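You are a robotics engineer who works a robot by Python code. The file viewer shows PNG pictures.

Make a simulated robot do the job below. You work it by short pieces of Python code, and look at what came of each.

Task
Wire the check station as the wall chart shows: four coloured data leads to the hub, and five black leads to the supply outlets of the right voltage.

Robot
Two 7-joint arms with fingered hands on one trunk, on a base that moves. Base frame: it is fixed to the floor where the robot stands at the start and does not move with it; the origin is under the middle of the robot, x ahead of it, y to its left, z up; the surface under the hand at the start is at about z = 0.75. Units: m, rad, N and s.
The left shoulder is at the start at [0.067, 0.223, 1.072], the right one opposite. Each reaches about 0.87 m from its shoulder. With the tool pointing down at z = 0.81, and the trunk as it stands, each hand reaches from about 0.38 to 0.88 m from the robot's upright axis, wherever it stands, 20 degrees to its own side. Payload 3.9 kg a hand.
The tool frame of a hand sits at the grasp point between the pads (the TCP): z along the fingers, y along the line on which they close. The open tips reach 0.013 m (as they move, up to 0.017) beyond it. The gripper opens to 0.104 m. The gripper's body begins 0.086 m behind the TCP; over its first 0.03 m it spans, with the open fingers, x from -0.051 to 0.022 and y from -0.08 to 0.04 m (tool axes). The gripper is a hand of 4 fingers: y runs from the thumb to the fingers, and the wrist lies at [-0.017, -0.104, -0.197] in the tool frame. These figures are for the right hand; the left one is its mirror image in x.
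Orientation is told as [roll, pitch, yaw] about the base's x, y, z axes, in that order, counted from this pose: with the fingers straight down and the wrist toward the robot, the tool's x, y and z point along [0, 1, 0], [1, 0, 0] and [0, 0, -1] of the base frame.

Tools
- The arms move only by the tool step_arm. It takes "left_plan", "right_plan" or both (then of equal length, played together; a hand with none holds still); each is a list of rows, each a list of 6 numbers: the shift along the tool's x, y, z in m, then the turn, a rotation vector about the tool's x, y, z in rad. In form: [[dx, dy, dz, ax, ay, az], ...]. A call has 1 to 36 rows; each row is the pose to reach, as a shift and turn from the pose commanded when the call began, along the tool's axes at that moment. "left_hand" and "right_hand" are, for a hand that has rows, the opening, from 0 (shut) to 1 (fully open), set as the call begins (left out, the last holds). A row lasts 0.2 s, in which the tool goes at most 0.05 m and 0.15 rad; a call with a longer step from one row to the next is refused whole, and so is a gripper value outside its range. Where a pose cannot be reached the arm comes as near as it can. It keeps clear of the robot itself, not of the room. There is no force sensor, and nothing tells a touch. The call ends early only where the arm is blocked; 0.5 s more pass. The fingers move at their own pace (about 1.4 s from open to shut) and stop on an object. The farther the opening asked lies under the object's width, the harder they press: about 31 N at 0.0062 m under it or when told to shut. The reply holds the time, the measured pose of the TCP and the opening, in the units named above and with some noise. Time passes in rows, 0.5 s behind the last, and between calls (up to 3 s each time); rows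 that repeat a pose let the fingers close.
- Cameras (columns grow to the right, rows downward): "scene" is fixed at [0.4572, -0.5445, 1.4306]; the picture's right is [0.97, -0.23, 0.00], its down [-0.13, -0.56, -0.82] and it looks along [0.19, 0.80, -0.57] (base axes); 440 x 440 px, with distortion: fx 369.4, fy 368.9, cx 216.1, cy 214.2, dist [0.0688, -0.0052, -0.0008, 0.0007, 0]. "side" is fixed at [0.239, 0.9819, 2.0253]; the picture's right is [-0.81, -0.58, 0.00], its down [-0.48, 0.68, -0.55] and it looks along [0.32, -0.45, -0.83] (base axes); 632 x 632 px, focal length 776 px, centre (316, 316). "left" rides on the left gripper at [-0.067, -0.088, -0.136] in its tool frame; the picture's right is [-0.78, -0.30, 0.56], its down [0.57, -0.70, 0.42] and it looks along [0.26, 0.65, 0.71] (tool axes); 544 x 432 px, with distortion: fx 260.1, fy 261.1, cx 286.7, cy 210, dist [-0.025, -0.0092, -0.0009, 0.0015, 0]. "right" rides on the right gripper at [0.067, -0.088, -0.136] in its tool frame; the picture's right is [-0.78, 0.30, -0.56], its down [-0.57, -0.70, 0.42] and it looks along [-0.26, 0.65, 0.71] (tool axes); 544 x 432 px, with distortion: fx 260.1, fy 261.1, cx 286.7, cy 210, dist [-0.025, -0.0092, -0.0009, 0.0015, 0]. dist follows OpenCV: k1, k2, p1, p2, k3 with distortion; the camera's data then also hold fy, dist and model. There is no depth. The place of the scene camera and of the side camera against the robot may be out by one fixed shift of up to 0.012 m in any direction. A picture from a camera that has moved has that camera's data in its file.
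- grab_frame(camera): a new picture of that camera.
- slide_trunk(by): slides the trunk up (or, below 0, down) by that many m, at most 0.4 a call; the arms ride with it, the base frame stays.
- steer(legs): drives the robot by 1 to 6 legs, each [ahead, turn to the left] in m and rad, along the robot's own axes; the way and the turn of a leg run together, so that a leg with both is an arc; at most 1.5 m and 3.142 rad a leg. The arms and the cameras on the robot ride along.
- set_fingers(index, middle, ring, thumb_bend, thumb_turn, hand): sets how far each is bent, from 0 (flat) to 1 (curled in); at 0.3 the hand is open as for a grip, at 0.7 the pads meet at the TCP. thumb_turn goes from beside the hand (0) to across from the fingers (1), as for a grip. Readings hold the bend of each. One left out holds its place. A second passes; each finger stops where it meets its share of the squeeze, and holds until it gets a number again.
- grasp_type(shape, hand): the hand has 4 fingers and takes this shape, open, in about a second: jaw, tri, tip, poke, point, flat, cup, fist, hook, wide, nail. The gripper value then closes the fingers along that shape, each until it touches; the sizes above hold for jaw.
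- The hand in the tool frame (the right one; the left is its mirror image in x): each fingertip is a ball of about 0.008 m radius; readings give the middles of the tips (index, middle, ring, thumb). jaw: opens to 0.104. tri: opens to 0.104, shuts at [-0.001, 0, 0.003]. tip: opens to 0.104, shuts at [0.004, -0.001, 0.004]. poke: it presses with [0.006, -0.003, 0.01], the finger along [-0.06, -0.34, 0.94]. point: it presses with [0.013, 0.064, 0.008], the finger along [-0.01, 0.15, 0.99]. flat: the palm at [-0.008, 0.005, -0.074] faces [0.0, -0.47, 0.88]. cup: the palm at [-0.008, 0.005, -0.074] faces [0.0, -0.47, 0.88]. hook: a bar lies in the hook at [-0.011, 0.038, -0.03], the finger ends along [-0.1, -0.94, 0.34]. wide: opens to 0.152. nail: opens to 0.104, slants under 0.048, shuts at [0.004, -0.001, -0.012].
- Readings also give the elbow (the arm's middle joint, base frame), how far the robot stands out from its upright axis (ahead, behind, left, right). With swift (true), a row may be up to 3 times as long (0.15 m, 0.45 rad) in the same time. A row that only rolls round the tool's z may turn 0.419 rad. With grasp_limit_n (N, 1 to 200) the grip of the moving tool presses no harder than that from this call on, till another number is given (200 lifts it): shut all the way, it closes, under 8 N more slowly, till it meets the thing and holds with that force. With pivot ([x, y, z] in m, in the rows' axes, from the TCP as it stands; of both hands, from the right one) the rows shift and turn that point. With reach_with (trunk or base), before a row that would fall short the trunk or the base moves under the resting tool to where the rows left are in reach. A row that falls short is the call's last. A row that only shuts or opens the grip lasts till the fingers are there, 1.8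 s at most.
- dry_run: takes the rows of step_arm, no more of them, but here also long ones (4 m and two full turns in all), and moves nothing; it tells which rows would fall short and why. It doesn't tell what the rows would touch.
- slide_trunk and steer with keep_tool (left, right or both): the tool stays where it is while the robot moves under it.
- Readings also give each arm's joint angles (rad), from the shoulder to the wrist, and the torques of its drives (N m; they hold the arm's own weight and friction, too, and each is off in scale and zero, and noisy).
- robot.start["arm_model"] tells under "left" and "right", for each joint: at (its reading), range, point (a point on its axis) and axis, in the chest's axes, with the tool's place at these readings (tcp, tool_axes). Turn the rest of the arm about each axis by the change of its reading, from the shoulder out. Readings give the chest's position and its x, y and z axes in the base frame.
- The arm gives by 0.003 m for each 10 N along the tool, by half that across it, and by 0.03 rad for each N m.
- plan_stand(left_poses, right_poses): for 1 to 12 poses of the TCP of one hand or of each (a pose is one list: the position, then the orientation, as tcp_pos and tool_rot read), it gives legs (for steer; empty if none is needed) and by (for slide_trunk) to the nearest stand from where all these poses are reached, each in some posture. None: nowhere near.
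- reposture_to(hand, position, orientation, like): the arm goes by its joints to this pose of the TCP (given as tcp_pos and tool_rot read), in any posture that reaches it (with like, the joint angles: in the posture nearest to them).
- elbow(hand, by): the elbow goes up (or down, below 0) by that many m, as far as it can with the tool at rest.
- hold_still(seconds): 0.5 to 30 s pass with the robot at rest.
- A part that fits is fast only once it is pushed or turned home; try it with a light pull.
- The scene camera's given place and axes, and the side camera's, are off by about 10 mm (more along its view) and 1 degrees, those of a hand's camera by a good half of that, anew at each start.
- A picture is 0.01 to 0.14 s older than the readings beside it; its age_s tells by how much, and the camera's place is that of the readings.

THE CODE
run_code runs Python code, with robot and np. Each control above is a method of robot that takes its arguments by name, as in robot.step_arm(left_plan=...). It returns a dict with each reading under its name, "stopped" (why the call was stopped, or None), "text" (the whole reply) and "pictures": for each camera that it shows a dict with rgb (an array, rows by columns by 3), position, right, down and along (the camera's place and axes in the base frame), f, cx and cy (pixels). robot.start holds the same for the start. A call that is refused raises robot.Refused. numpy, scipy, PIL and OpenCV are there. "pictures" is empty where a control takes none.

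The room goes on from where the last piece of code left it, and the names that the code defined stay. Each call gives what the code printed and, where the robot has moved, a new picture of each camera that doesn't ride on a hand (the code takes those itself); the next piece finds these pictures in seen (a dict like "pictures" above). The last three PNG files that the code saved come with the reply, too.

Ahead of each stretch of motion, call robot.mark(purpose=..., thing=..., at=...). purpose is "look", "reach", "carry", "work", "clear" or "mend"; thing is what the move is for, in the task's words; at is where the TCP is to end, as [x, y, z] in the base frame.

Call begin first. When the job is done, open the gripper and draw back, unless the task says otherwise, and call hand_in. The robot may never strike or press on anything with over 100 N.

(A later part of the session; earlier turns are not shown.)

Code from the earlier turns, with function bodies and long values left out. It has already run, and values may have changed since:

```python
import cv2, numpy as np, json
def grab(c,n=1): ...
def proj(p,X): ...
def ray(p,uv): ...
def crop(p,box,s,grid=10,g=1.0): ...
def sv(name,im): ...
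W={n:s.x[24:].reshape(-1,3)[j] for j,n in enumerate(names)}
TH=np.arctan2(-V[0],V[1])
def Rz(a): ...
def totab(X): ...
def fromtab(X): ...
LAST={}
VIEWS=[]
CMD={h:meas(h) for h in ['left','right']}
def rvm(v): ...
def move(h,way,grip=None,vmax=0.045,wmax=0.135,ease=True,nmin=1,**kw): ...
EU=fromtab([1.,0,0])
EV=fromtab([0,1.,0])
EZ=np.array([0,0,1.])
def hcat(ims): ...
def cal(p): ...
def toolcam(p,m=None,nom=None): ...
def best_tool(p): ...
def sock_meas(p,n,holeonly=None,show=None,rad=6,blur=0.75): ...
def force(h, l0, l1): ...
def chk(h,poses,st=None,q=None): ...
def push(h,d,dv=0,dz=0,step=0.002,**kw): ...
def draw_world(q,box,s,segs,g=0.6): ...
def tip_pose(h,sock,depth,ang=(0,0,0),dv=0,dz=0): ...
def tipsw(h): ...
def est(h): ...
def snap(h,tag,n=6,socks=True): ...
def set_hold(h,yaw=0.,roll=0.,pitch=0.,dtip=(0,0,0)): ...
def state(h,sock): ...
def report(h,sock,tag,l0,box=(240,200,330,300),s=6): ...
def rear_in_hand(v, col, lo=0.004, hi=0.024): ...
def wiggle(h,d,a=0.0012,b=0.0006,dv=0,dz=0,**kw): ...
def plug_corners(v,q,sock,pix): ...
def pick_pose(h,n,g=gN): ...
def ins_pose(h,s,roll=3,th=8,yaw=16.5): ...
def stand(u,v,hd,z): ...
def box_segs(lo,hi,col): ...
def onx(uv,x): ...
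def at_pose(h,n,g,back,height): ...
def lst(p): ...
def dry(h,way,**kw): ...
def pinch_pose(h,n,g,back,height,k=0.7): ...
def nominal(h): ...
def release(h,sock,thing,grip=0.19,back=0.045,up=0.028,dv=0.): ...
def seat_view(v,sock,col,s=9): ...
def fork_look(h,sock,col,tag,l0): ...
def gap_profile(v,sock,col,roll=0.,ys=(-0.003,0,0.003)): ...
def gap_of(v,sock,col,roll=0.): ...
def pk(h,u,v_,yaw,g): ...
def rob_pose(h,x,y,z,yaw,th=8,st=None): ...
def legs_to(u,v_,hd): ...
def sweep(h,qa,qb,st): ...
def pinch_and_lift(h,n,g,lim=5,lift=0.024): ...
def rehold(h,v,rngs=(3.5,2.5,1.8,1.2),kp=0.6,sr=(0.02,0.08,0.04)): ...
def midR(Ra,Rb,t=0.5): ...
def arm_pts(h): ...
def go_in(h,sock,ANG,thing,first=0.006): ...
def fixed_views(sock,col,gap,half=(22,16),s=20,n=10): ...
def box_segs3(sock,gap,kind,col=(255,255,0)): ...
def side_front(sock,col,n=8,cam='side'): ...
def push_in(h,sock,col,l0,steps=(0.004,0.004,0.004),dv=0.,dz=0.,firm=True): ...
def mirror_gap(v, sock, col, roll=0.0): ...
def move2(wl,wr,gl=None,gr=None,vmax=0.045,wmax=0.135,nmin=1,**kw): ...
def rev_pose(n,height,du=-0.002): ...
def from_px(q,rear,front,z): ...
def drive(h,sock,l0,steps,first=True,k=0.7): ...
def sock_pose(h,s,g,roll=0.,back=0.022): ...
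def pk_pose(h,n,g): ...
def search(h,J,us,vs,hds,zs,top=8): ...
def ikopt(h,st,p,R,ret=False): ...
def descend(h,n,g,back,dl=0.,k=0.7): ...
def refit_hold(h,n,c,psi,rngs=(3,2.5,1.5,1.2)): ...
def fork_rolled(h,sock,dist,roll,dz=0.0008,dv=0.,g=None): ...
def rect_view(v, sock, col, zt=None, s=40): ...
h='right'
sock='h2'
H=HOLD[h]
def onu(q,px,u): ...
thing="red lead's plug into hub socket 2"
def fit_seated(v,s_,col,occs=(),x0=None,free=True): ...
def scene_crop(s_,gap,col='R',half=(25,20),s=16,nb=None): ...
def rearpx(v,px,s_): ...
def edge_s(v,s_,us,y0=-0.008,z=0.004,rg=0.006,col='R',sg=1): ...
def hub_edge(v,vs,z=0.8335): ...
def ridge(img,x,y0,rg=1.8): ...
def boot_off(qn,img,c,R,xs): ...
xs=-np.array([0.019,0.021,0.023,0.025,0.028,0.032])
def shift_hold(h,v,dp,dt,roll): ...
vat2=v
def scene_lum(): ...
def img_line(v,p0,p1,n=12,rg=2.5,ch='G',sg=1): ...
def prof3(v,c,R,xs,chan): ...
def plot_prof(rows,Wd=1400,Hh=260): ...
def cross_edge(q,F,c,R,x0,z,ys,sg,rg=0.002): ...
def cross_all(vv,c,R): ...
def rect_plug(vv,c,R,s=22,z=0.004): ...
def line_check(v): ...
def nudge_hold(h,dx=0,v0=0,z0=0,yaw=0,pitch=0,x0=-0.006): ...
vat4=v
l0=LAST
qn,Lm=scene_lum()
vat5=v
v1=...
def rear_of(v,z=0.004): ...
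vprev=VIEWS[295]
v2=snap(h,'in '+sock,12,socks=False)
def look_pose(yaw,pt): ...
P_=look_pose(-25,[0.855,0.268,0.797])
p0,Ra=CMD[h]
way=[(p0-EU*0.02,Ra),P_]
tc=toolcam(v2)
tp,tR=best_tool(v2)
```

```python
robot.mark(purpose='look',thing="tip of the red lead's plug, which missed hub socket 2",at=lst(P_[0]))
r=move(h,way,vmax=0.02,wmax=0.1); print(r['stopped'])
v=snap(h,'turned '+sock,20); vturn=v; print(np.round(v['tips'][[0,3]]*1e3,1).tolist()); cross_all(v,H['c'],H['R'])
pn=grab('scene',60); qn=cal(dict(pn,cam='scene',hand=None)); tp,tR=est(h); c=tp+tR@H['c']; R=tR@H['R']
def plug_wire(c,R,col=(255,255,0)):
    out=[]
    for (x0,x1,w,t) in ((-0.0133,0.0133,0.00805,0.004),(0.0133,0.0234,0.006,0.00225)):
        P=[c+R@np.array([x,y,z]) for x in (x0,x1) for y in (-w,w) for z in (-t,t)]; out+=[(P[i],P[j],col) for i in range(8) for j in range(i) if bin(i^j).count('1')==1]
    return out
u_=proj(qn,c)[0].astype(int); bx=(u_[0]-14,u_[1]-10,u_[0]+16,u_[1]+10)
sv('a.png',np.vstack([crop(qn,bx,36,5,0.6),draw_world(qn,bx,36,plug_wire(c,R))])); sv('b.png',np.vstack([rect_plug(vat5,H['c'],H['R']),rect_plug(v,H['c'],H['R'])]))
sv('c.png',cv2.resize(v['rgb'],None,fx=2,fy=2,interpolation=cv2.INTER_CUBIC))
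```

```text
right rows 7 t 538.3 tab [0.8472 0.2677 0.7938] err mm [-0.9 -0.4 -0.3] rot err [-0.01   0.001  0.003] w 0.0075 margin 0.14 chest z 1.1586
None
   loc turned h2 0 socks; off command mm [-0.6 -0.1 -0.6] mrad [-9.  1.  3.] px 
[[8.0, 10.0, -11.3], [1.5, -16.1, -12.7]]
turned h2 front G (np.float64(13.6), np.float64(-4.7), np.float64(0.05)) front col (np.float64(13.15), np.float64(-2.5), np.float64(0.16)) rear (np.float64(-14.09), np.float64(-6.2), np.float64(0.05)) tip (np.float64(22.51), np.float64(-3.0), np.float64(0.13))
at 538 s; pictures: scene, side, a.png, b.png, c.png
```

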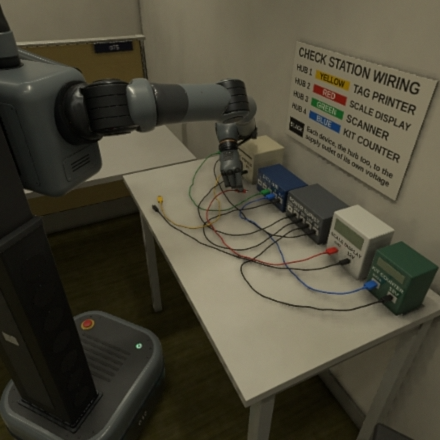

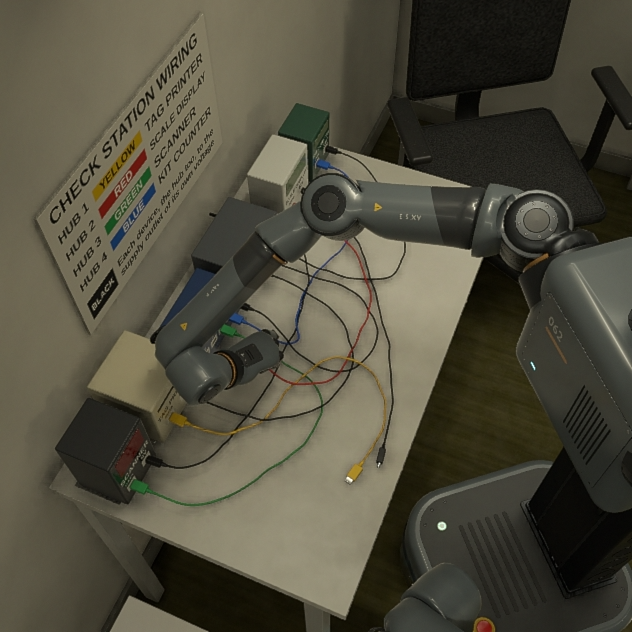

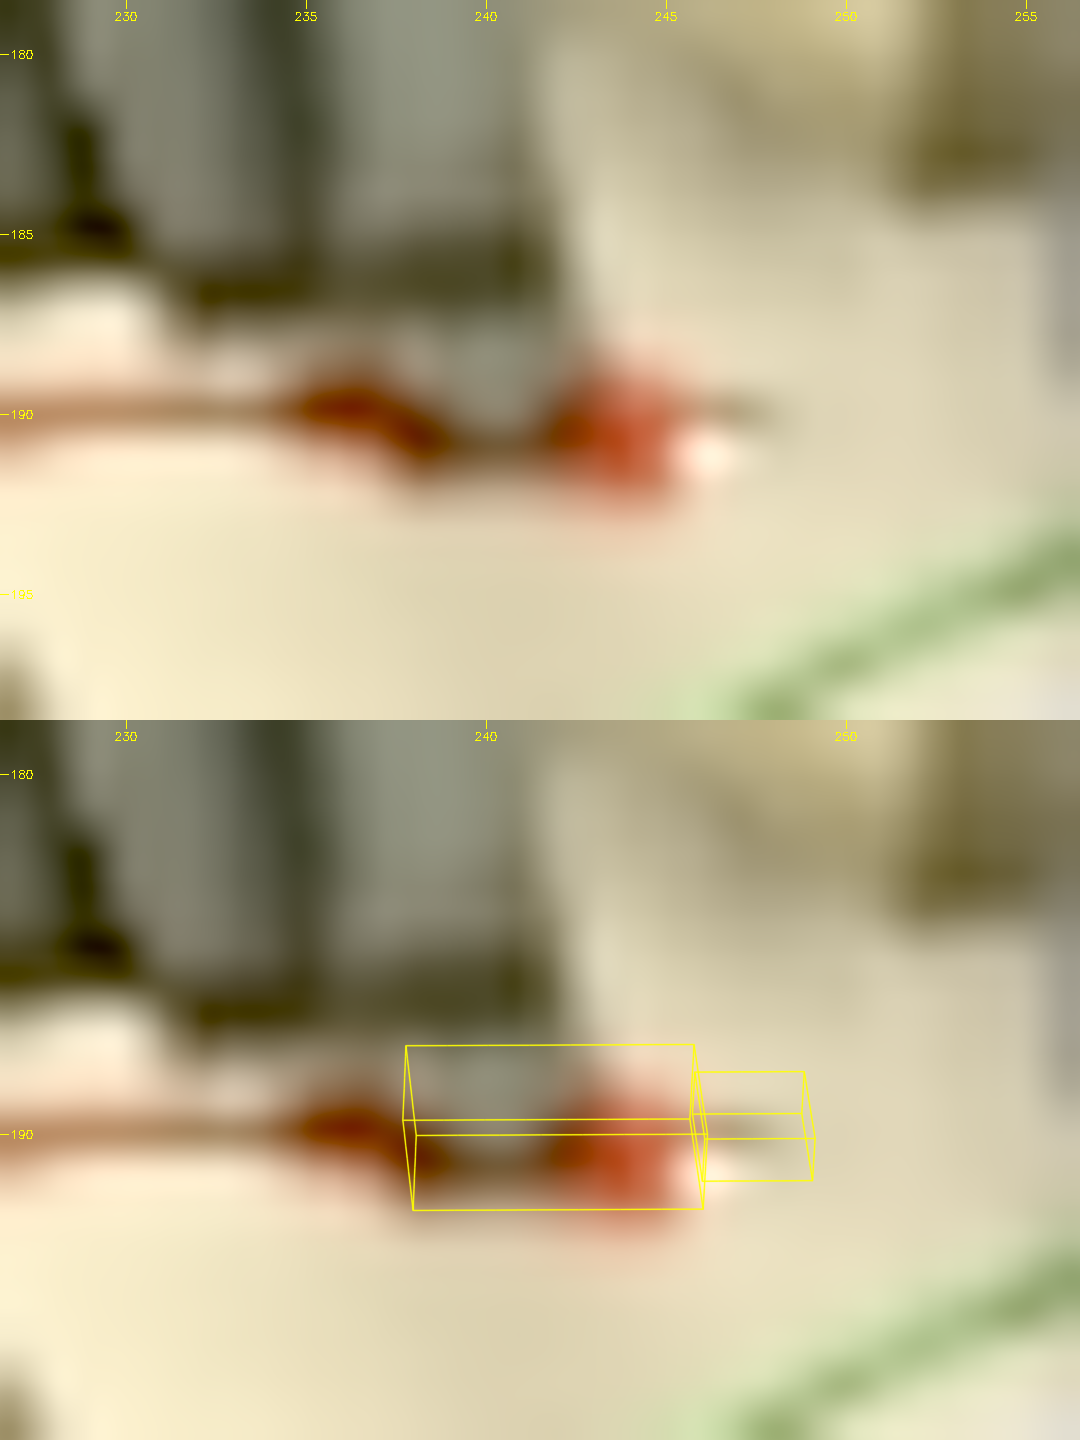

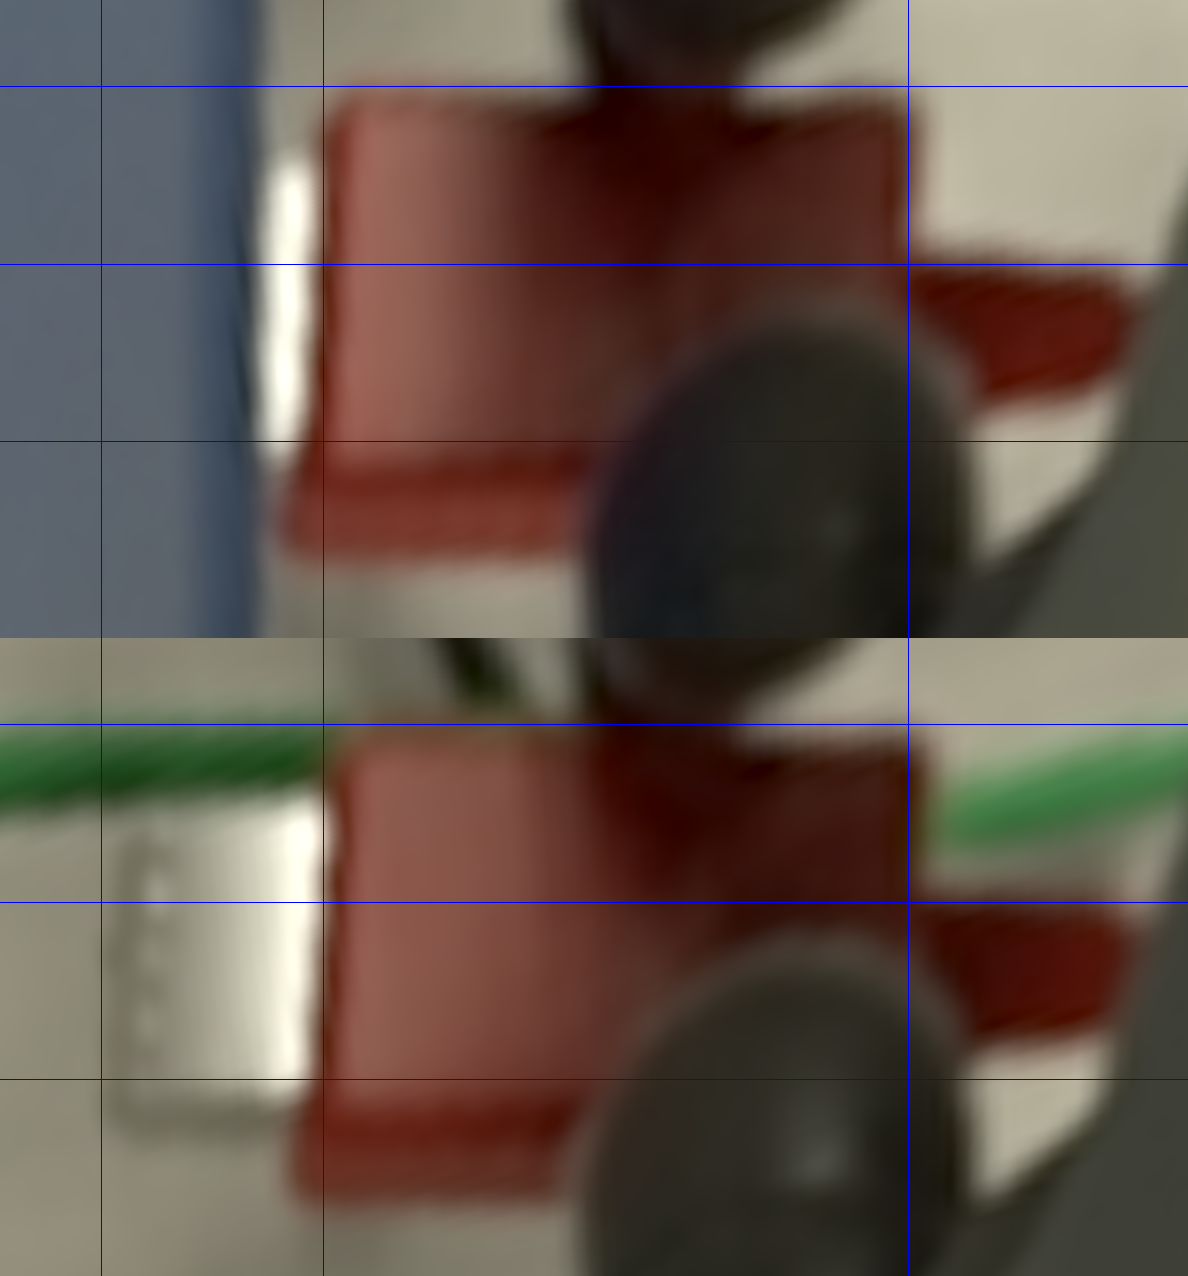

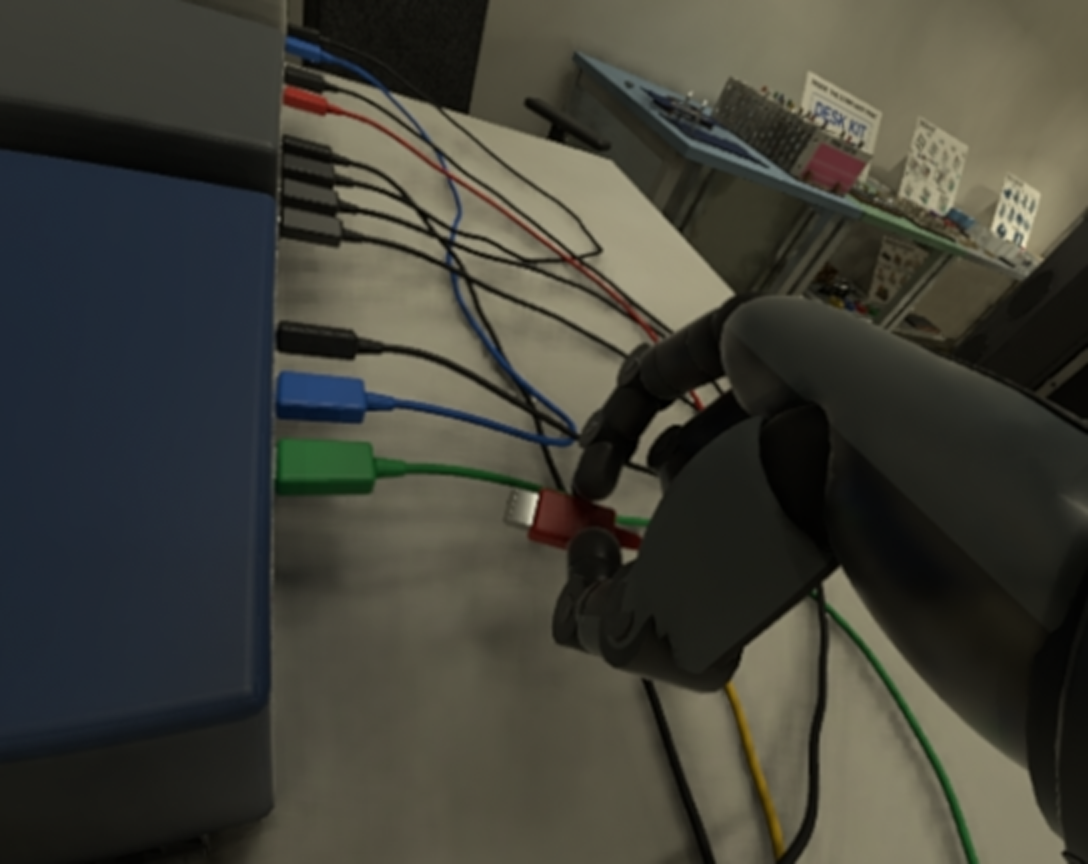

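```python
F=pn['flt']; Y=F@np.array([0.299,0.587,0.114]); Cr=F[...,0]-Y
print('cols',list(range(232,251))); print(np.round(Y[185:196,232:251]).astype(int)); print(np.round(Cr[185:196,232:251]).astype(int))
ys=np.arange(185,197)
for x in (243,244,245):
    p=Cr[ys,x]; bg=np.interp(ys,[185.5,195.5],[p[:2].mean(),p[-2:].mean()]); w=np.clip(p-bg,0,None); print('Cr',x,round((w*ys).sum()/w.sum(),2))
for x in (229,230,233,234,235):
    print('ridge',x,np.round(ridge(Y,x,190),2))
print('model axis',[(x,np.round(proj(qn,c+R[:,0]*x*0.001)[0],2).tolist()) for x in (-36,-24,-20,0,9,18,23)])
J=np.array([(proj(qn,c+R[:,k]*0.001)-proj(qn,c))[0] for k in range(3)]); print(J)
for s_ in ('h1','h2'): m=sock_meas(qn,s_,rad=2); print(s_,None if m is None else (np.round(m[1],2),round(m[2],2),round(m[3],2)))
print('blue ref',[b for a,b,c_ in edge_s(vturn,'h4',[-0.021,-0.022,-0.023],y0=0.008,z=-0.004,rg=0.004,sg=-1)],[b for a,b,c_ in edge_s(vturn,'h3',[-0.019,-0.021,-0.022],y0=-0.006,rg=0.003)])
# the seated red plug at the scale as a gauge of the colour centroid
cs=W['sdD']-EU*0.0143; u_=proj(qn,cs)[0]; x0=int(round(u_[0])); 
for x in (x0-1,x0,x0+1):
    yy=np.arange(int(u_[1])-6,int(u_[1])+8); p=Cr[yy,x]; bg=np.interp(yy,[yy[0]+.5,yy[-1]-.5],[p[:2].mean(),p[-2:].mean()]); w=np.clip(p-bg,0,None)
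    ax=proj(qn,[cs-EU*0.01,cs+EU*0.01]); print('sdD',round((w*yy).sum()/w.sum()-np.interp(x,ax[:,0],ax[:,1]),2))
```

```text
cols [232, 233, 234, 235, 236, 237, 238, 239, 240, 241, 242, 243, 244, 245, 246, 247, 248, 249, 250]
[[37 33 29 25 33 36 33 31 30 29 43 71 73 70 67 64 63 65 65]
 [27 25 23 23 28 28 26 25 25 25 38 67 75 74 72 69 68 68 67]
 [26 25 25 27 30 30 30 28 30 31 39 61 75 75 74 73 72 71 70]
 [46 49 46 44 41 39 45 40 43 41 42 54 74 77 78 77 76 75 74]
 [63 68 57 41 33 33 43 43 45 42 39 40 55 64 73 74 75 75 75]
 [47 47 40 29 24 25 26 33 41 39 28 32 43 47 56 55 65 73 74]
 [82 81 72 59 51 41 26 27 31 31 29 34 39 55 88 80 73 74 75]
 [85 84 82 78 75 65 49 49 52 52 49 49 48 56 78 78 77 77 76]
 [84 82 81 79 77 75 71 70 70 70 69 68 68 72 79 80 79 78 78]
 [82 81 80 79 77 75 74 73 73 73 73 74 76 78 79 80 80 79 80]
 [83 81 80 79 77 76 74 73 73 72 73 74 75 77 78 79 79 78 78]]
[[ 2  1  1  1  1  2  2  2  2  2  3  4  4  4  4  4  4  4  4]
 [ 2  2  2  2  2  2  2  1  1  2  2  4  5  5  5  4  4  4  4]
 [ 3  3  2  2  3  2  2  2  1  1  2  4  6  6  5  5  5  4  4]
 [ 5  5  4  5  5  4  3  2  1  2  4  7 10 10  7  5  5  5  5]
 [ 8  7  8  9  9  9  6  3  2  2  6 13 18 16 10  6  5  5  5]
 [ 9  9 10 12 14 13 10  6  4  5  9 18 24 21 13  7  5  5  5]
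 [ 8  8 10 12 14 14 11  8  6  7 12 21 26 22 13  7  5  5  5]
 [ 6  6  7  9 11 11 10  8  7  9 13 18 21 18 11  6  5  5  5]
 [ 5  5  6  6  7  7  7  7  7  8 10 13 14 12  8  6  5  5  5]
 [ 5  5  5  5  5  5  5  5  6  6  7  8  8  7  6  5  5  4  4]
 [ 5  5  5  5  5  5  5  5  5  5  5  6  6  5  5  5  4  3  1]]
Cr 243 190.95
Cr 244 190.72
Cr 245 190.66
ridge 229 [189.92  35.71]
ridge 230 [189.92  35.91]
ridge 233 [190.04  27.66]
ridge 234 [190.04  28.31]
ridge 235 [189.98  30.95]
model axis [(-36, [231.02, 189.86]), (-24, [234.65, 189.84]), (-20, [235.85, 189.84]), (0, [241.89, 189.81]), (9, [244.61, 189.8]), (18, [247.32, 189.78]), (23, [248.83, 189.78])]
[[ 0.301889   -0.00137828]
 [-0.02033927 -0.1550681 ]
 [ 0.01280795 -0.25961564]]
h1 (array([-0.3 , -0.13]), np.float64(0.03), np.float64(0.66))
h2 (array([-0.16, -0.09]), np.float64(0.07), np.float64(0.66))
blue ref [np.float64(8.7), np.float64(8.7), np.float64(8.7)] [np.float64(-7.25), np.float64(-6.8), np.float64(-6.75)]
sdD -0.53
sdD -0.4
sdD -0.25
at 538 s; pictures: none, as the robot has not moved
```

```python
nudge_hold(h,dx=-0.00085); shift_hold(h,vturn,0.0012,0.0034,3); print(np.round((vturn['tips'][[0,3]]-H['c'])@H['R']*1e3,1))
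cross_all(vturn,H['c'],H['R'])
OFFW=fromtab([-0.002,0.0013,-0.0008]); ROFF=fromtab([-0.003,0.002,0.003])
def ff(P): return (P[0]-OFFW,rvm(-ROFF)@P[1])
A1=ff(tip_pose(h,sock,-0.024,(0,-0.5,0),dz=0.0006)); A2=ff(tip_pose(h,sock,-0.0045,(0,-0.5,0),dz=0.0005)); print(chk(h,[A1,A2]))
robot.mark(purpose='carry',thing="red lead's plug to hub socket 2",at=lst(A2[0]))
move(h,[A1,A2],vmax=0.015,wmax=0.1)
v=snap(h,'at '+sock,20,socks=False); e=state(h,sock); vat6=v; l0=LAST; line_check(v); cross_all(v,H['c'],H['R'])
def blue_ref(v): return np.median([b for a,b,c_ in edge_s(v,'h4',[-0.021,-0.022,-0.023],y0=0.008,z=-0.004,rg=0.004,sg=-1)])
print('blue',blue_ref(v))
qn,Lm=scene_lum(); tp,tR=est(h); print('boot',[(a,float(b)) for a,b,c in boot_off(qn,Lm,tp+tR@H['c'],tR@H['R'],xs)])
sv('a.png',rect_plug(v,H['c'],H['R']))
```

```text
[[ -2.1 -10.1  12.9]
 [ -4.7  16.2   7.8]]
turned h2 front G (np.float64(14.12), np.float64(-2.2), np.float64(0.05)) front col (np.float64(13.67), np.float64(-0.2), np.float64(0.14)) rear (np.float64(-13.21), np.float64(-3.3), np.float64(0.05)) tip (np.float64(23.36), np.float64(-0.5), np.float64(0.13))
[0.32, 0.33]
right rows 8 t 540.3 tab [0.9088 0.2636 0.7884] err mm [-1.   0.5 -0.8] rot err [-0.005  0.003 -0.001] w 0.0076 margin 0.32 chest z 1.1608
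   loc at h2 0 socks; off command mm [-0.7  0.1 -1.3] mrad [-6.  3. -0.] px 
   tip depth -3.2 lat -1.32 up -0.09 rpy [-0.2 -0.5 -0.2]
red edge [(-19.0, -9.25), (-20.0, -9.1), (-21.0, -9.05), (-22.0, -8.8), (-23.0, -8.8), (-24.0, -8.4), (-36.5, -8.55), (-37.0, -8.6), (-38.0, -8.5), (-39.0, -8.5)]
green top edge [(-19.0, -6.75), (-21.0, -6.55), (-23.0, -6.35), (-25.0, -9.0)]
at h2 front G (np.float64(14.18), np.float64(-1.7), np.float64(0.05)) front col (np.float64(13.74), np.float64(-1.0), np.float64(0.11)) rear (np.float64(-13.3), np.float64(-3.5), np.float64(0.03)) tip (np.float64(23.28), np.float64(-1.2), np.float64(0.09))
blue 8.5
boot [(-19, 0.3), (-21, 0.3), (-23, -0.0), (-25, -0.4), (-28, -0.1), (-32, 0.4)]
at 540 s; pictures: scene, side, a.png
```

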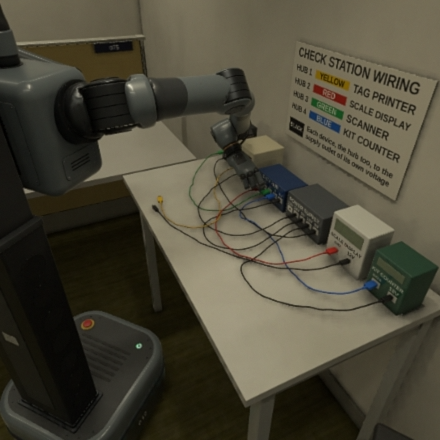

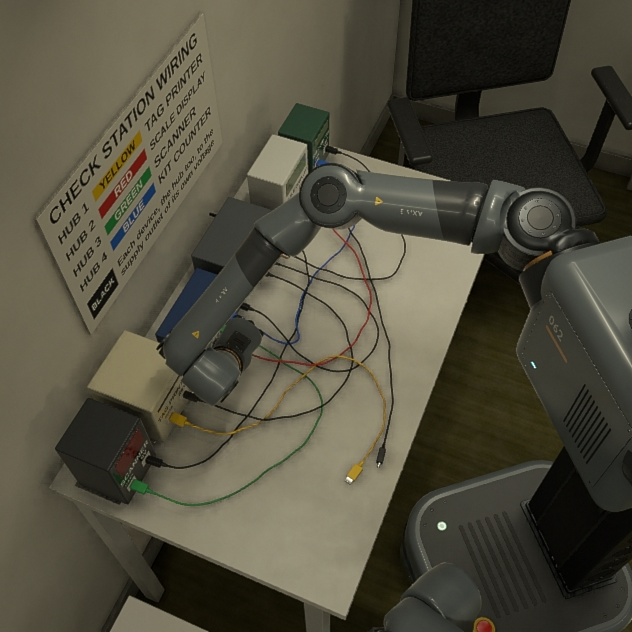

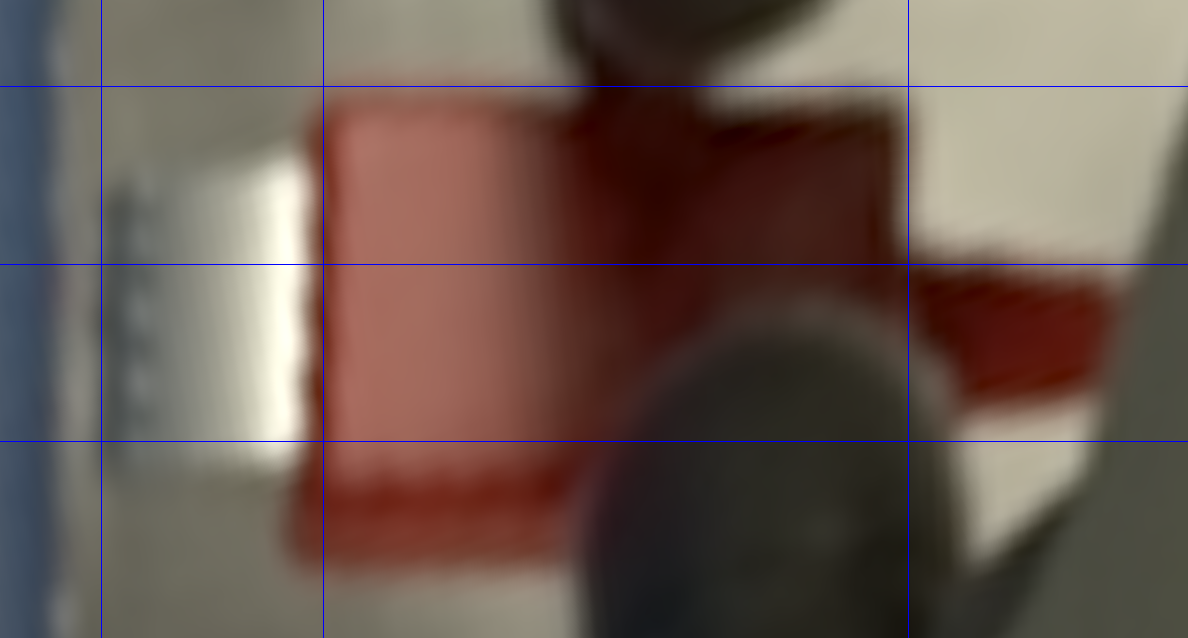

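```python
robot.mark(purpose='work',thing=thing,at=lst(CMD[h][0]+EU*0.018))
push(h,0.0026,dv=0.0006,dz=0.0008,step=0.0015)
v=snap(h,'at '+sock,12,socks=False); e=state(h,sock); vat7=v; b_=blue_ref(v); print('blue',b_,'F',force(h,l0,LAST))
bias=(9.2-b_)*0.8; lat=e[1]*1e3+bias*0.55; up=e[2]*1e3-bias*0.55; print('lat %.2f up %.2f'%(lat,up))
if abs(lat)<0.8 and -0.2<up<1.2:
    push(h,0.0055,dv=-lat*0.0005,dz=0.0001,step=0.002); v1=snap(h,'in '+sock,12,socks=False); print('   F',force(h,l0,LAST),'tips tool',np.round(v1['tips'][[0,3]]*1e3,1).tolist()); e=state(h,sock); print(rear_of(v),rear_of(v1))
    sv('a.png',np.vstack([rect_plug(v,H['c'],H['R']),rect_plug(v1,H['c'],H['R'])]))
```

```text
right rows 2 t 541.1 tab [0.9111 0.2652 0.7881] err mm [-1.3  1.5 -1.9] rot err [-0.005  0.003 -0.001] w 0.0075 margin 0.32 chest z 1.1608
   loc at h2 0 socks; off command mm [-0.8  1.6 -2. ] mrad [-6.  2. -0.] px 
   tip depth -0.7 lat 0.82 up 0.05 rpy [-0.2 -0.5 -0.2]
blue 9.25 F [ 0.5 -0.4 -1. ]
lat 0.80 up 0.07
at 541 s; pictures: scene, side
```

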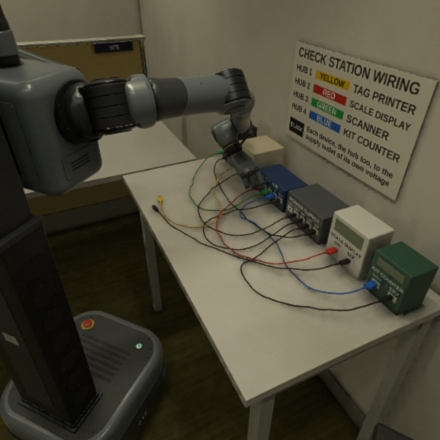

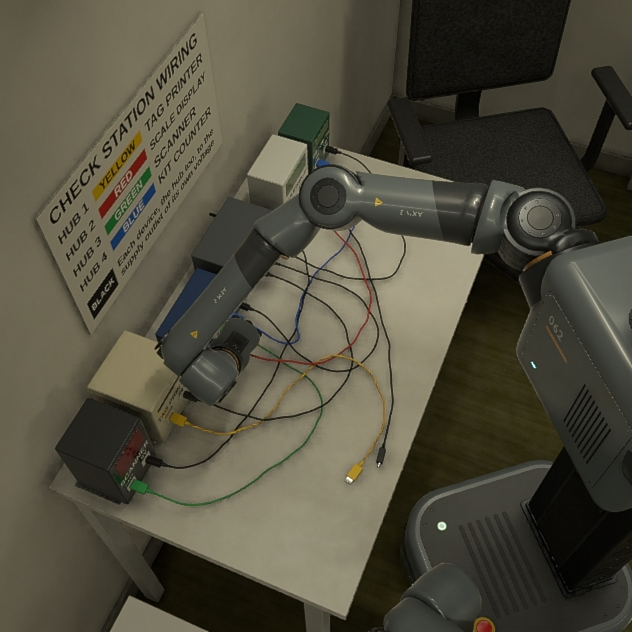

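```python
p0,Ra=CMD[h]; a=p0+EU*0.001-EV*0.0005+EZ*0.0001
move(h,[(a,Ra),(a+EU*0.0047,Ra)],vmax=0.0016,ease=False)
v1=snap(h,'in '+sock,12,socks=False); print('   F',force(h,l0,LAST),'tips tool',np.round(v1['tips'][[0,3]]*1e3,1).tolist()); e=state(h,sock); print(rear_of(vat7),rear_of(v1),blue_ref(v1))
sv('a.png',np.vstack([rect_plug(vat7,H['c'],H['R']),rect_plug(v1,H['c'],H['R'])]))
```

```text
right rows 4 t 542.4 tab [0.9144 0.2641 0.7886] err mm [-3.6  0.9 -1.5] rot err [-0.005  0.003 -0.002] w 0.007 margin 0.33 chest z 1.1607
   loc in h2 0 socks; off command mm [-3.4  0.6 -1.7] mrad [-6.  3. -0.] px 
   F [-5.7 -0.3  0.5] tips tool [[8.0, 10.0, -11.3], [0.5, -14.9, -12.1]]
   tip depth 2.4 lat -0.71 up 0.45 rpy [-0.2 -0.5 -0.2]
(array([307.06, 257.75]), array([-37.3,  -3.7,   4. ]), np.float64(0.9416)) (array([306.97, 257.75]), array([-34.3,  -5.6,   4. ]), np.float64(0.9416)) 8.85
at 542 s; pictures: scene, side, a.png
```

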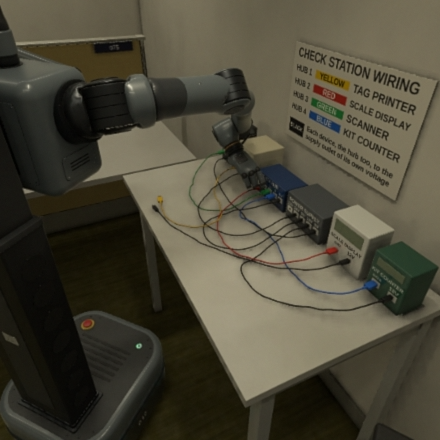

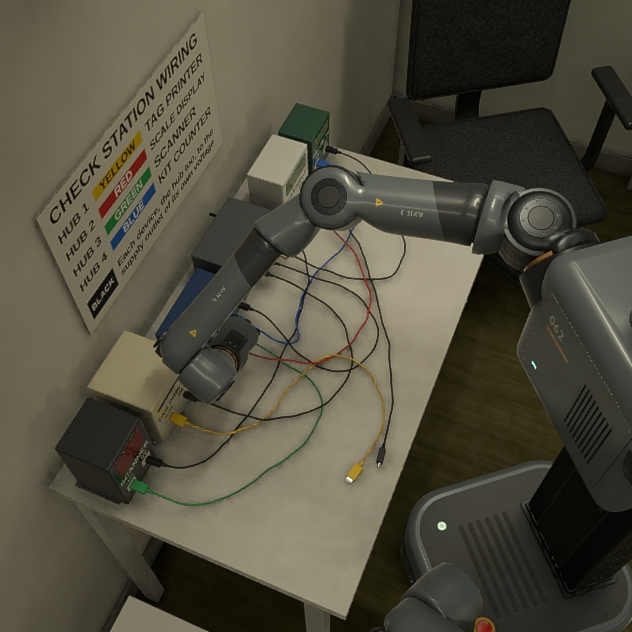

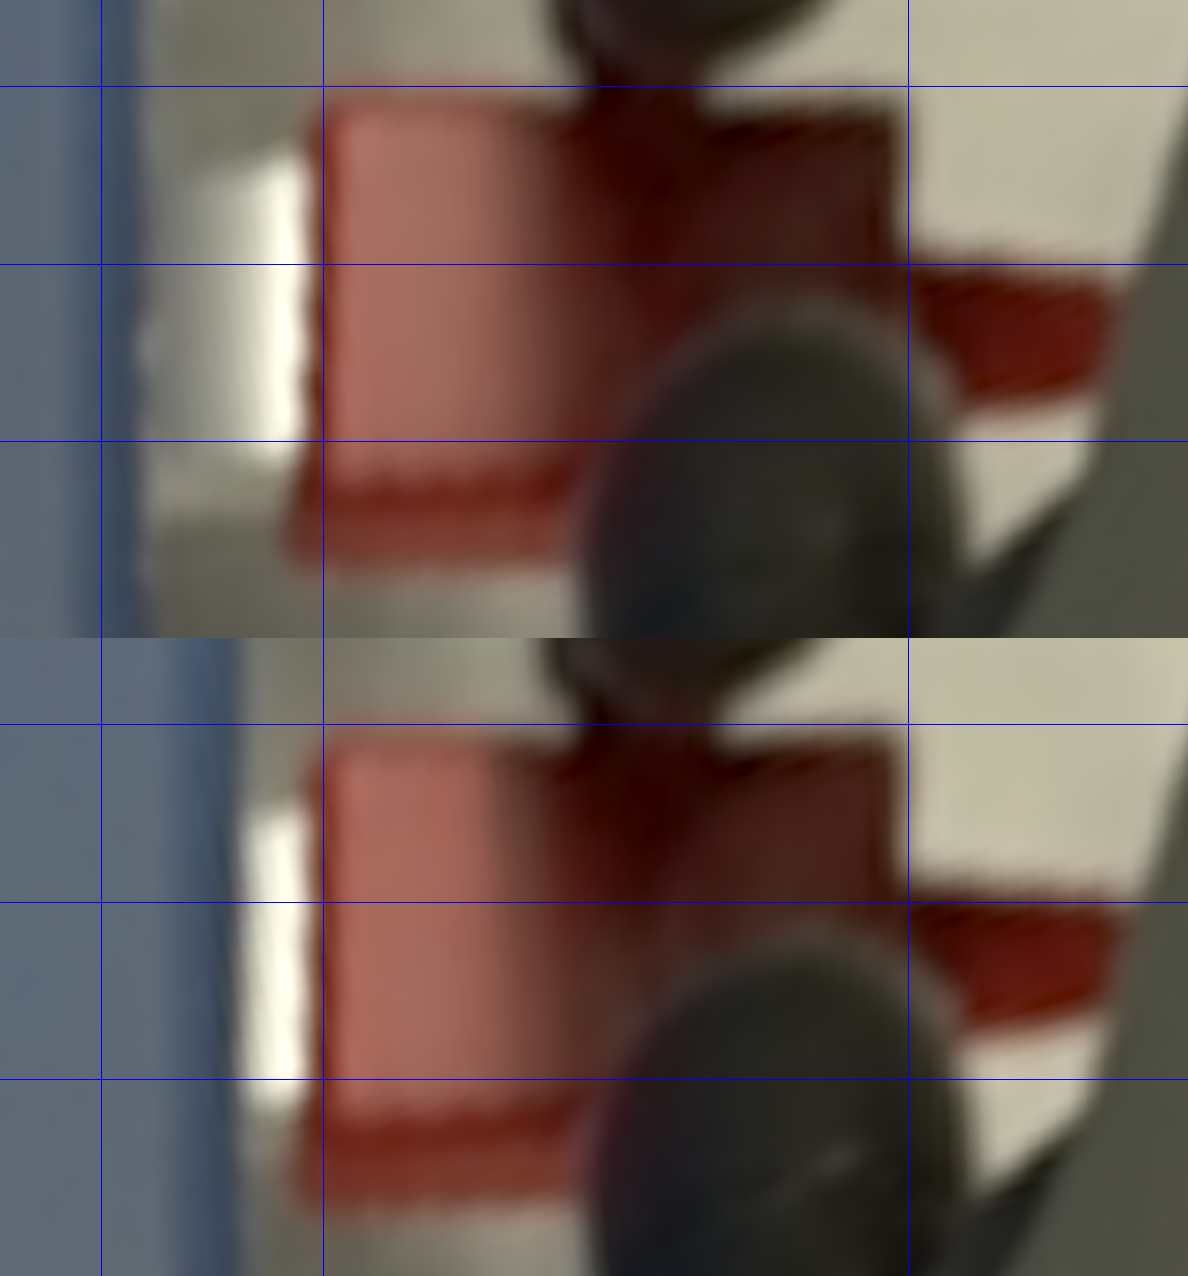

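```python
ims=[]
for k in range(2):
    e=state(h,sock); push(h,0.003,dv=float(np.clip(-0.6*e[1],-0.0006,0.0006)),dz=float(np.clip(-0.7*(e[2]+0.0002),-0.0006,0.0006)),step=0.0016)
    v2=snap(h,'in '+sock,10,socks=False); F_=force(h,l0,LAST); print('   F',F_,'tips tool',np.round(v2['tips'][[0,3]]*1e3,1).tolist()); print(rear_of(v2)); ims.append(rect_plug(v2,H['c'],H['R']))
    if F_[0]<-11: break
e=state(h,sock); sv('a.png',np.vstack(ims))
```

```text
tip depth 2.4 lat -0.71 up 0.45 rpy [-0.2 -0.5 -0.2]
right rows 2 t 543.3 tab [0.9153 0.265  0.7888] err mm [-5.8  1.3 -0.8] rot err [-0.006  0.003 -0.004] w 0.0063 margin 0.33 chest z 1.1618
   loc in h2 0 socks; off command mm [-5.3  1.1 -0.7] mrad [-7.  4. -3.] px 
   F [-9.3 -1.3  1.1] tips tool [[7.9, 10.8, -10.3], [0.9, -14.6, -12.3]]
(array([308.44, 257.75]), array([-34.4,  -5.5,   4. ]), np.float64(0.9413))
   tip depth 3.5 lat 0.15 up 0.96 rpy [-0.2 -0.4 -0.3]
right rows 2 t 544.2 tab [0.9181 0.2647 0.7894] err mm [-6.   1.2  0.4] rot err [-0.007  0.004 -0.003] w 0.0061 margin 0.33 chest z 1.1618
   loc in h2 0 socks; off command mm [-5.7  1.3  0.3] mrad [-7.  4. -3.] px 
   F [-10.4  -1.    0.9] tips tool [[7.9, 10.8, -10.3], [-1.1, -14.3, -13.0]]
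(array([310.78, 257.75]), array([-33.7,  -6.3,   4. ]), np.float64(0.9414))
   tip depth 6.1 lat 0.31 up 1.33 rpy [-0.2 -0.4 -0.3]
at 544 s; pictures: scene, side, a.png
```

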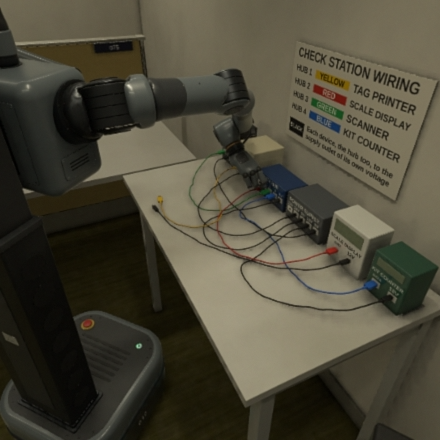

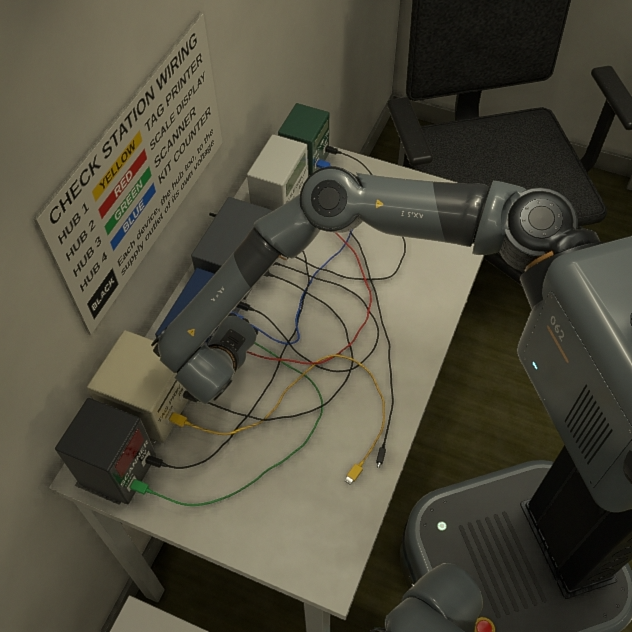

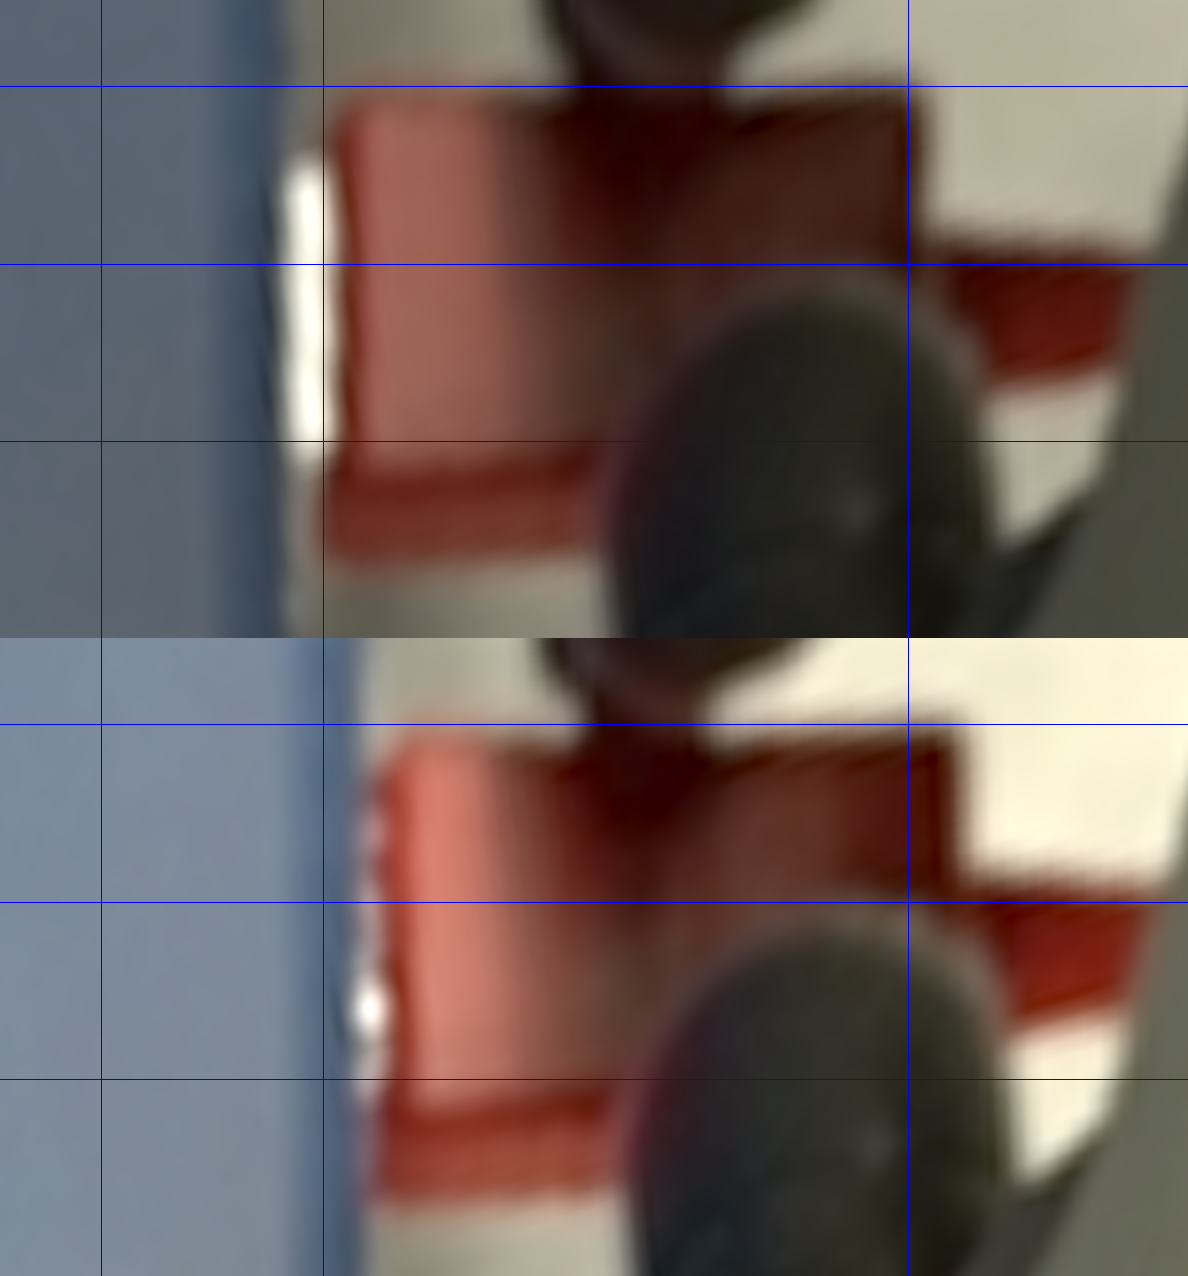

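```python
for lo,hi,s_ in ((12,30,'h4'),(68,83,'h3')):
    for i in range(lo,hi):
        V_=VIEWS[i]
        if V_.get('hand')!='right': continue
        tp,tR=best_tool(V_); T=totab(tp+V_['tips'][[0,3]]@tR.T-W[s_])*1e3
        print(i,V_['tag'],force(h,VIEWS[14 if s_=='h4' else 68]['log'],V_['log']),'off',np.round(totab(tp-V_['cmd'][0])*1e3,1) if 'cmd' in V_ else '',np.round(T,1).tolist(),np.round(V_['tips'][[0,3]]*1e3,1).tolist())
sv('a.png',np.vstack([hcat([crop(VIEWS[i],(215,200,335,295),4,10,0.6) for i in ii]) for ii in ((74,75,76,77),(78,79,81,82))]))
print(np.round((tipsw(h)-totab(W[sock]))*1e3,1).tolist(), np.round(v2['tips']*1e3,1).tolist())
```

```text
Traceback (most recent call last):
  File "code335", line 6, in <module>
    print(i,V_['tag'],force(h,VIEWS[14 if s_=='h4' else 68]['log'],V_['log']),'off',np.round(totab(tp-V_['cmd'][0])*1e3,1) if 'cmd' in V_ else '',np.round(T,1).tolist(),np.round(V_['tips'][[0,3]]*1e3,1).tolist())
                                                                   ~~^^^^^^^
KeyError: 'log'
at 544 s; pictures: none, as the robot has not moved
```

```python
for lo,hi,s_ in ((12,30,'h4'),(68,83,'h3')):
    for i in range(lo,hi):
        V_=VIEWS[i]
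        if V_.get('hand')!='right' or 'log' not in V_ or 'tips' not in V_: continue
        tp,tR=best_tool(V_); T=totab(tp+V_['tips'][[0,3]]@tR.T-W[s_])*1e3
        print(i,V_['tag'],force(h,VIEWS[14 if s_=='h4' else 68]['log'],V_['log']),'off',np.round(totab(tp-V_['cmd'][0])*1e3,1) if 'cmd' in V_ else '',np.round(T,1).tolist(),np.round(V_['tips'][[0,3]]*1e3,1).tolist())
sv('a.png',np.vstack([hcat([crop(VIEWS[i],(215,200,335,295),4,10,0.6) for i in ii]) for ii in ((74,75,76,77),(78,79,81,82))]))
print(np.round((tipsw(h)-totab(W[sock]))*1e3,1).tolist(), np.round(v2['tips']*1e3,1).tolist())
```

```text
13 pre h4 [1.7 1.3 4.2] off  [[-112.4, -13.6, 13.9], [-111.2, 15.3, 13.5]] [[8.1, 9.9, -10.9], [0.3, -18.0, -12.0]]
14 at h4 [0. 0. 0.] off  [[-31.4, -12.7, 4.3], [-31.1, 16.3, 4.7]] [[8.1, 9.9, -10.9], [0.0, -17.9, -12.7]]
15 in h4 [-1.6  0.3  1.7] off  [[-26.3, -15.7, 5.0], [-26.2, 13.3, 5.1]] [[8.1, 9.9, -10.9], [0.0, -17.9, -12.7]]
16 home h4 [-6.9 -0.1  1.8] off  [[-21.3, -13.7, 5.0], [-22.7, 15.1, 5.3]] [[8.1, 9.9, -10.9], [-1.3, -17.3, -13.0]]
17 home2 h4 [-8.1  1.4  2.2] off  [[-16.9, -15.0, 4.6], [-18.4, 13.9, 4.9]] [[8.1, 9.9, -10.9], [-1.3, -17.3, -13.0]]
18 pull h4 [3.7 2.3 0.3] off  [[-20.8, -13.0, 4.7], [-21.2, 14.8, 5.0]] [[8.1, 9.9, -10.9], [0.1, -16.6, -12.8]]
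19 back h4 [0.9 0.2 0.7] off  [[-44.5, -23.5, 3.1], [-41.1, 16.2, 2.9]] [[8.8, 17.0, -11.2], [0.8, -22.0, -12.9]]
20 fork h4 [0.7 0.6 1.1] off  [[-40.2, -11.1, 2.4], [-41.2, 12.4, 3.1]] [[8.1, 8.3, -12.2], [0.6, -13.9, -14.4]]
21 fork2 h4 [-7.7  2.8  1.3] off  [[-33.4, -12.6, 1.8], [-37.1, 13.5, 1.2]] [[8.5, 10.7, -11.4], [-2.3, -13.3, -12.8]]
22 fork3 h4 [-12.5  -4.3   3.3] off  [[-30.4, -20.8, 0.0], [-37.9, 0.2, 1.6]] [[8.5, 10.7, -11.4], [-4.4, -7.1, -15.3]]
23 fork4 h4 [-11.2  -5.9   3.3] off  [[-29.6, -16.3, 0.9], [-36.7, 2.8, 3.1]] [[7.7, 10.3, -11.3], [-4.3, -5.7, -15.6]]
24 pull2 h4 [ 3.1 -0.2  2.9] off  [[-37.3, -7.4, -0.8], [-39.6, 8.8, 0.9]] [[7.7, 6.6, -11.8], [1.1, -8.2, -14.7]]
25 after h4 [-3.4  1.2 11.4] off  [[-92.2, 0.6, 52.7], [-127.5, 110.9, 60.3]] [[12.2, 57.3, 2.6], [0.5, -58.2, 2.1]]
26 pre Gl [-2.5 -6.6 12. ] off  [[-103.9, 195.3, -11.1], [-147.7, 192.2, -10.0]] [[8.8, 20.5, 3.9], [-0.6, -22.4, 3.2]]
27 down Gl [-1.3 -5.7 22.3] off  [[-104.2, 193.0, -31.1], [-145.3, 191.8, -28.6]] [[7.4, 18.0, 4.7], [-0.6, -22.4, 3.2]]
28 pinch Gl [-2.2 -5.9 20.7] off  [[-111.0, 193.5, -29.6], [-138.6, 190.5, -28.5]] [[8.0, 11.8, 4.0], [0.6, -14.9, 2.1]]
29 lift Gl [-3.6 -7.3 12.9] off  [[-118.2, 192.5, -17.1], [-133.6, 187.4, -17.6]] [[7.4, 5.5, 3.0], [-0.2, -8.7, 1.5]]
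68 at h3 a [0. 0. 0.] off [-0.3  0.5 -0.2] [[-35.5, -10.1, 9.9], [-37.2, 16.6, 3.3]] [[7.3, 9.9, -11.4], [-0.4, -16.5, -13.1]]
69 in h3 a [-1.2  0.3 -0.7] off [-1.3 -0.2 -0.1] [[-26.4, -11.4, 10.5], [-28.4, 15.2, 3.9]] [[7.3, 9.9, -11.4], [-0.4, -16.5, -13.1]]
70 in h3 b [-1.1  0.4 -0.1] off [-1.3 -0.4  0.1] [[-26.2, -12.7, 10.4], [-28.1, 14.1, 4.6]] [[7.6, 10.9, -10.8], [0.2, -15.5, -13.3]]
71 in h3 c [-5.2  0.1  0.4] off [-3.4 -0.4  0.8] [[-24.3, -12.8, 11.1], [-27.0, 14.2, 4.0]] [[7.6, 10.9, -10.8], [-0.9, -15.8, -12.3]]
72 in h3 d [-10.    0.1   1.7] off [-6.4 -0.   1. ] [[-23.3, -12.7, 10.9], [-27.3, 14.2, 5.1]] [[7.6, 10.9, -10.8], [-1.9, -15.1, -13.7]]
73 in h3 e [-14.9   0.2  -0.2] off [-7.2  0.5  1. ] [[-20.0, -12.6, 10.5], [-25.5, 14.5, 4.7]] [[7.6, 10.9, -10.8], [-3.3, -15.0, -14.0]]
74 in h3 f [-15.   -0.1   1.3] off [-7.5  0.9  1. ] [[-14.9, -12.4, 10.1], [-21.6, 14.3, 3.3]] [[9.0, 10.7, -10.1], [-3.2, -14.8, -12.4]]
75 fork h3 [ 1.3 -0.5  0.6] off [-0.2 -0.2  0.3] [[-43.5, -17.6, 3.9], [-39.8, 19.1, -0.2]] [[9.8, 17.0, -11.5], [-0.6, -18.5, -13.6]]
76 fork h3 b [ 0.5 -0.1  1.2] off [-0.3  0.3  0.4] [[-47.4, -8.6, -3.7], [-46.9, 11.1, -6.4]] [[7.9, 8.0, -13.0], [0.8, -10.5, -14.3]]
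77 fork h3 c [-4.4  1.4  1.3] off [-3.2  0.3 -0.2] [[-41.5, -11.9, -6.8], [-41.9, 11.5, -10.1]] [[8.9, 10.6, -11.9], [-0.5, -11.0, -13.8]]
78 fork h3 d [-6.2 -0.1 -0.2] off [-4.1 -1.3 -0.7] [[-41.0, -12.6, -0.7], [-42.3, 9.9, -2.6]] [[8.7, 9.4, -10.4], [-0.5, -11.0, -13.8]]
79 fork h3 e [-9.1 -1.7 -1. ] off [-5.3 -1.7 -0.8] [[-40.2, -11.4, 1.7], [-40.5, 11.0, -1.7]] [[8.5, 9.8, -12.2], [-0.5, -11.0, -13.8]]
80 fork h3 e [-10.1  -1.7  -0.3] off [-5.7 -1.3 -1.5] [[-36.7, -10.6, 1.0], [-36.9, 11.9, -2.5]] [[8.5, 9.8, -12.2], [-0.5, -11.0, -13.8]]
81 home h3 [-16.9  -1.6   0.3] off [-9.8 -0.7 -0.8] [[-36.0, -9.2, 2.5], [-34.9, 12.7, -2.1]] [[8.2, 9.3, -12.7], [-0.1, -11.6, -12.6]]
82 after h3 [ 0.9 -0.1 -0.8] off [-0.8  0.1  0.1] [[-49.2, -17.0, 31.2], [-42.4, 19.9, 27.0]] [[9.0, 18.0, -11.7], [0.9, -18.9, -12.5]]
[[-19.5, -10.6, 13.3], [-24.8, 15.2, 8.6]] [[7.9, 10.8, -10.3], [-10.7, -2.3, -57.7], [-29.8, -4.1, -64.9], [-1.1, -14.3, -13.0]]
at 544 s; pictures: a.png
```

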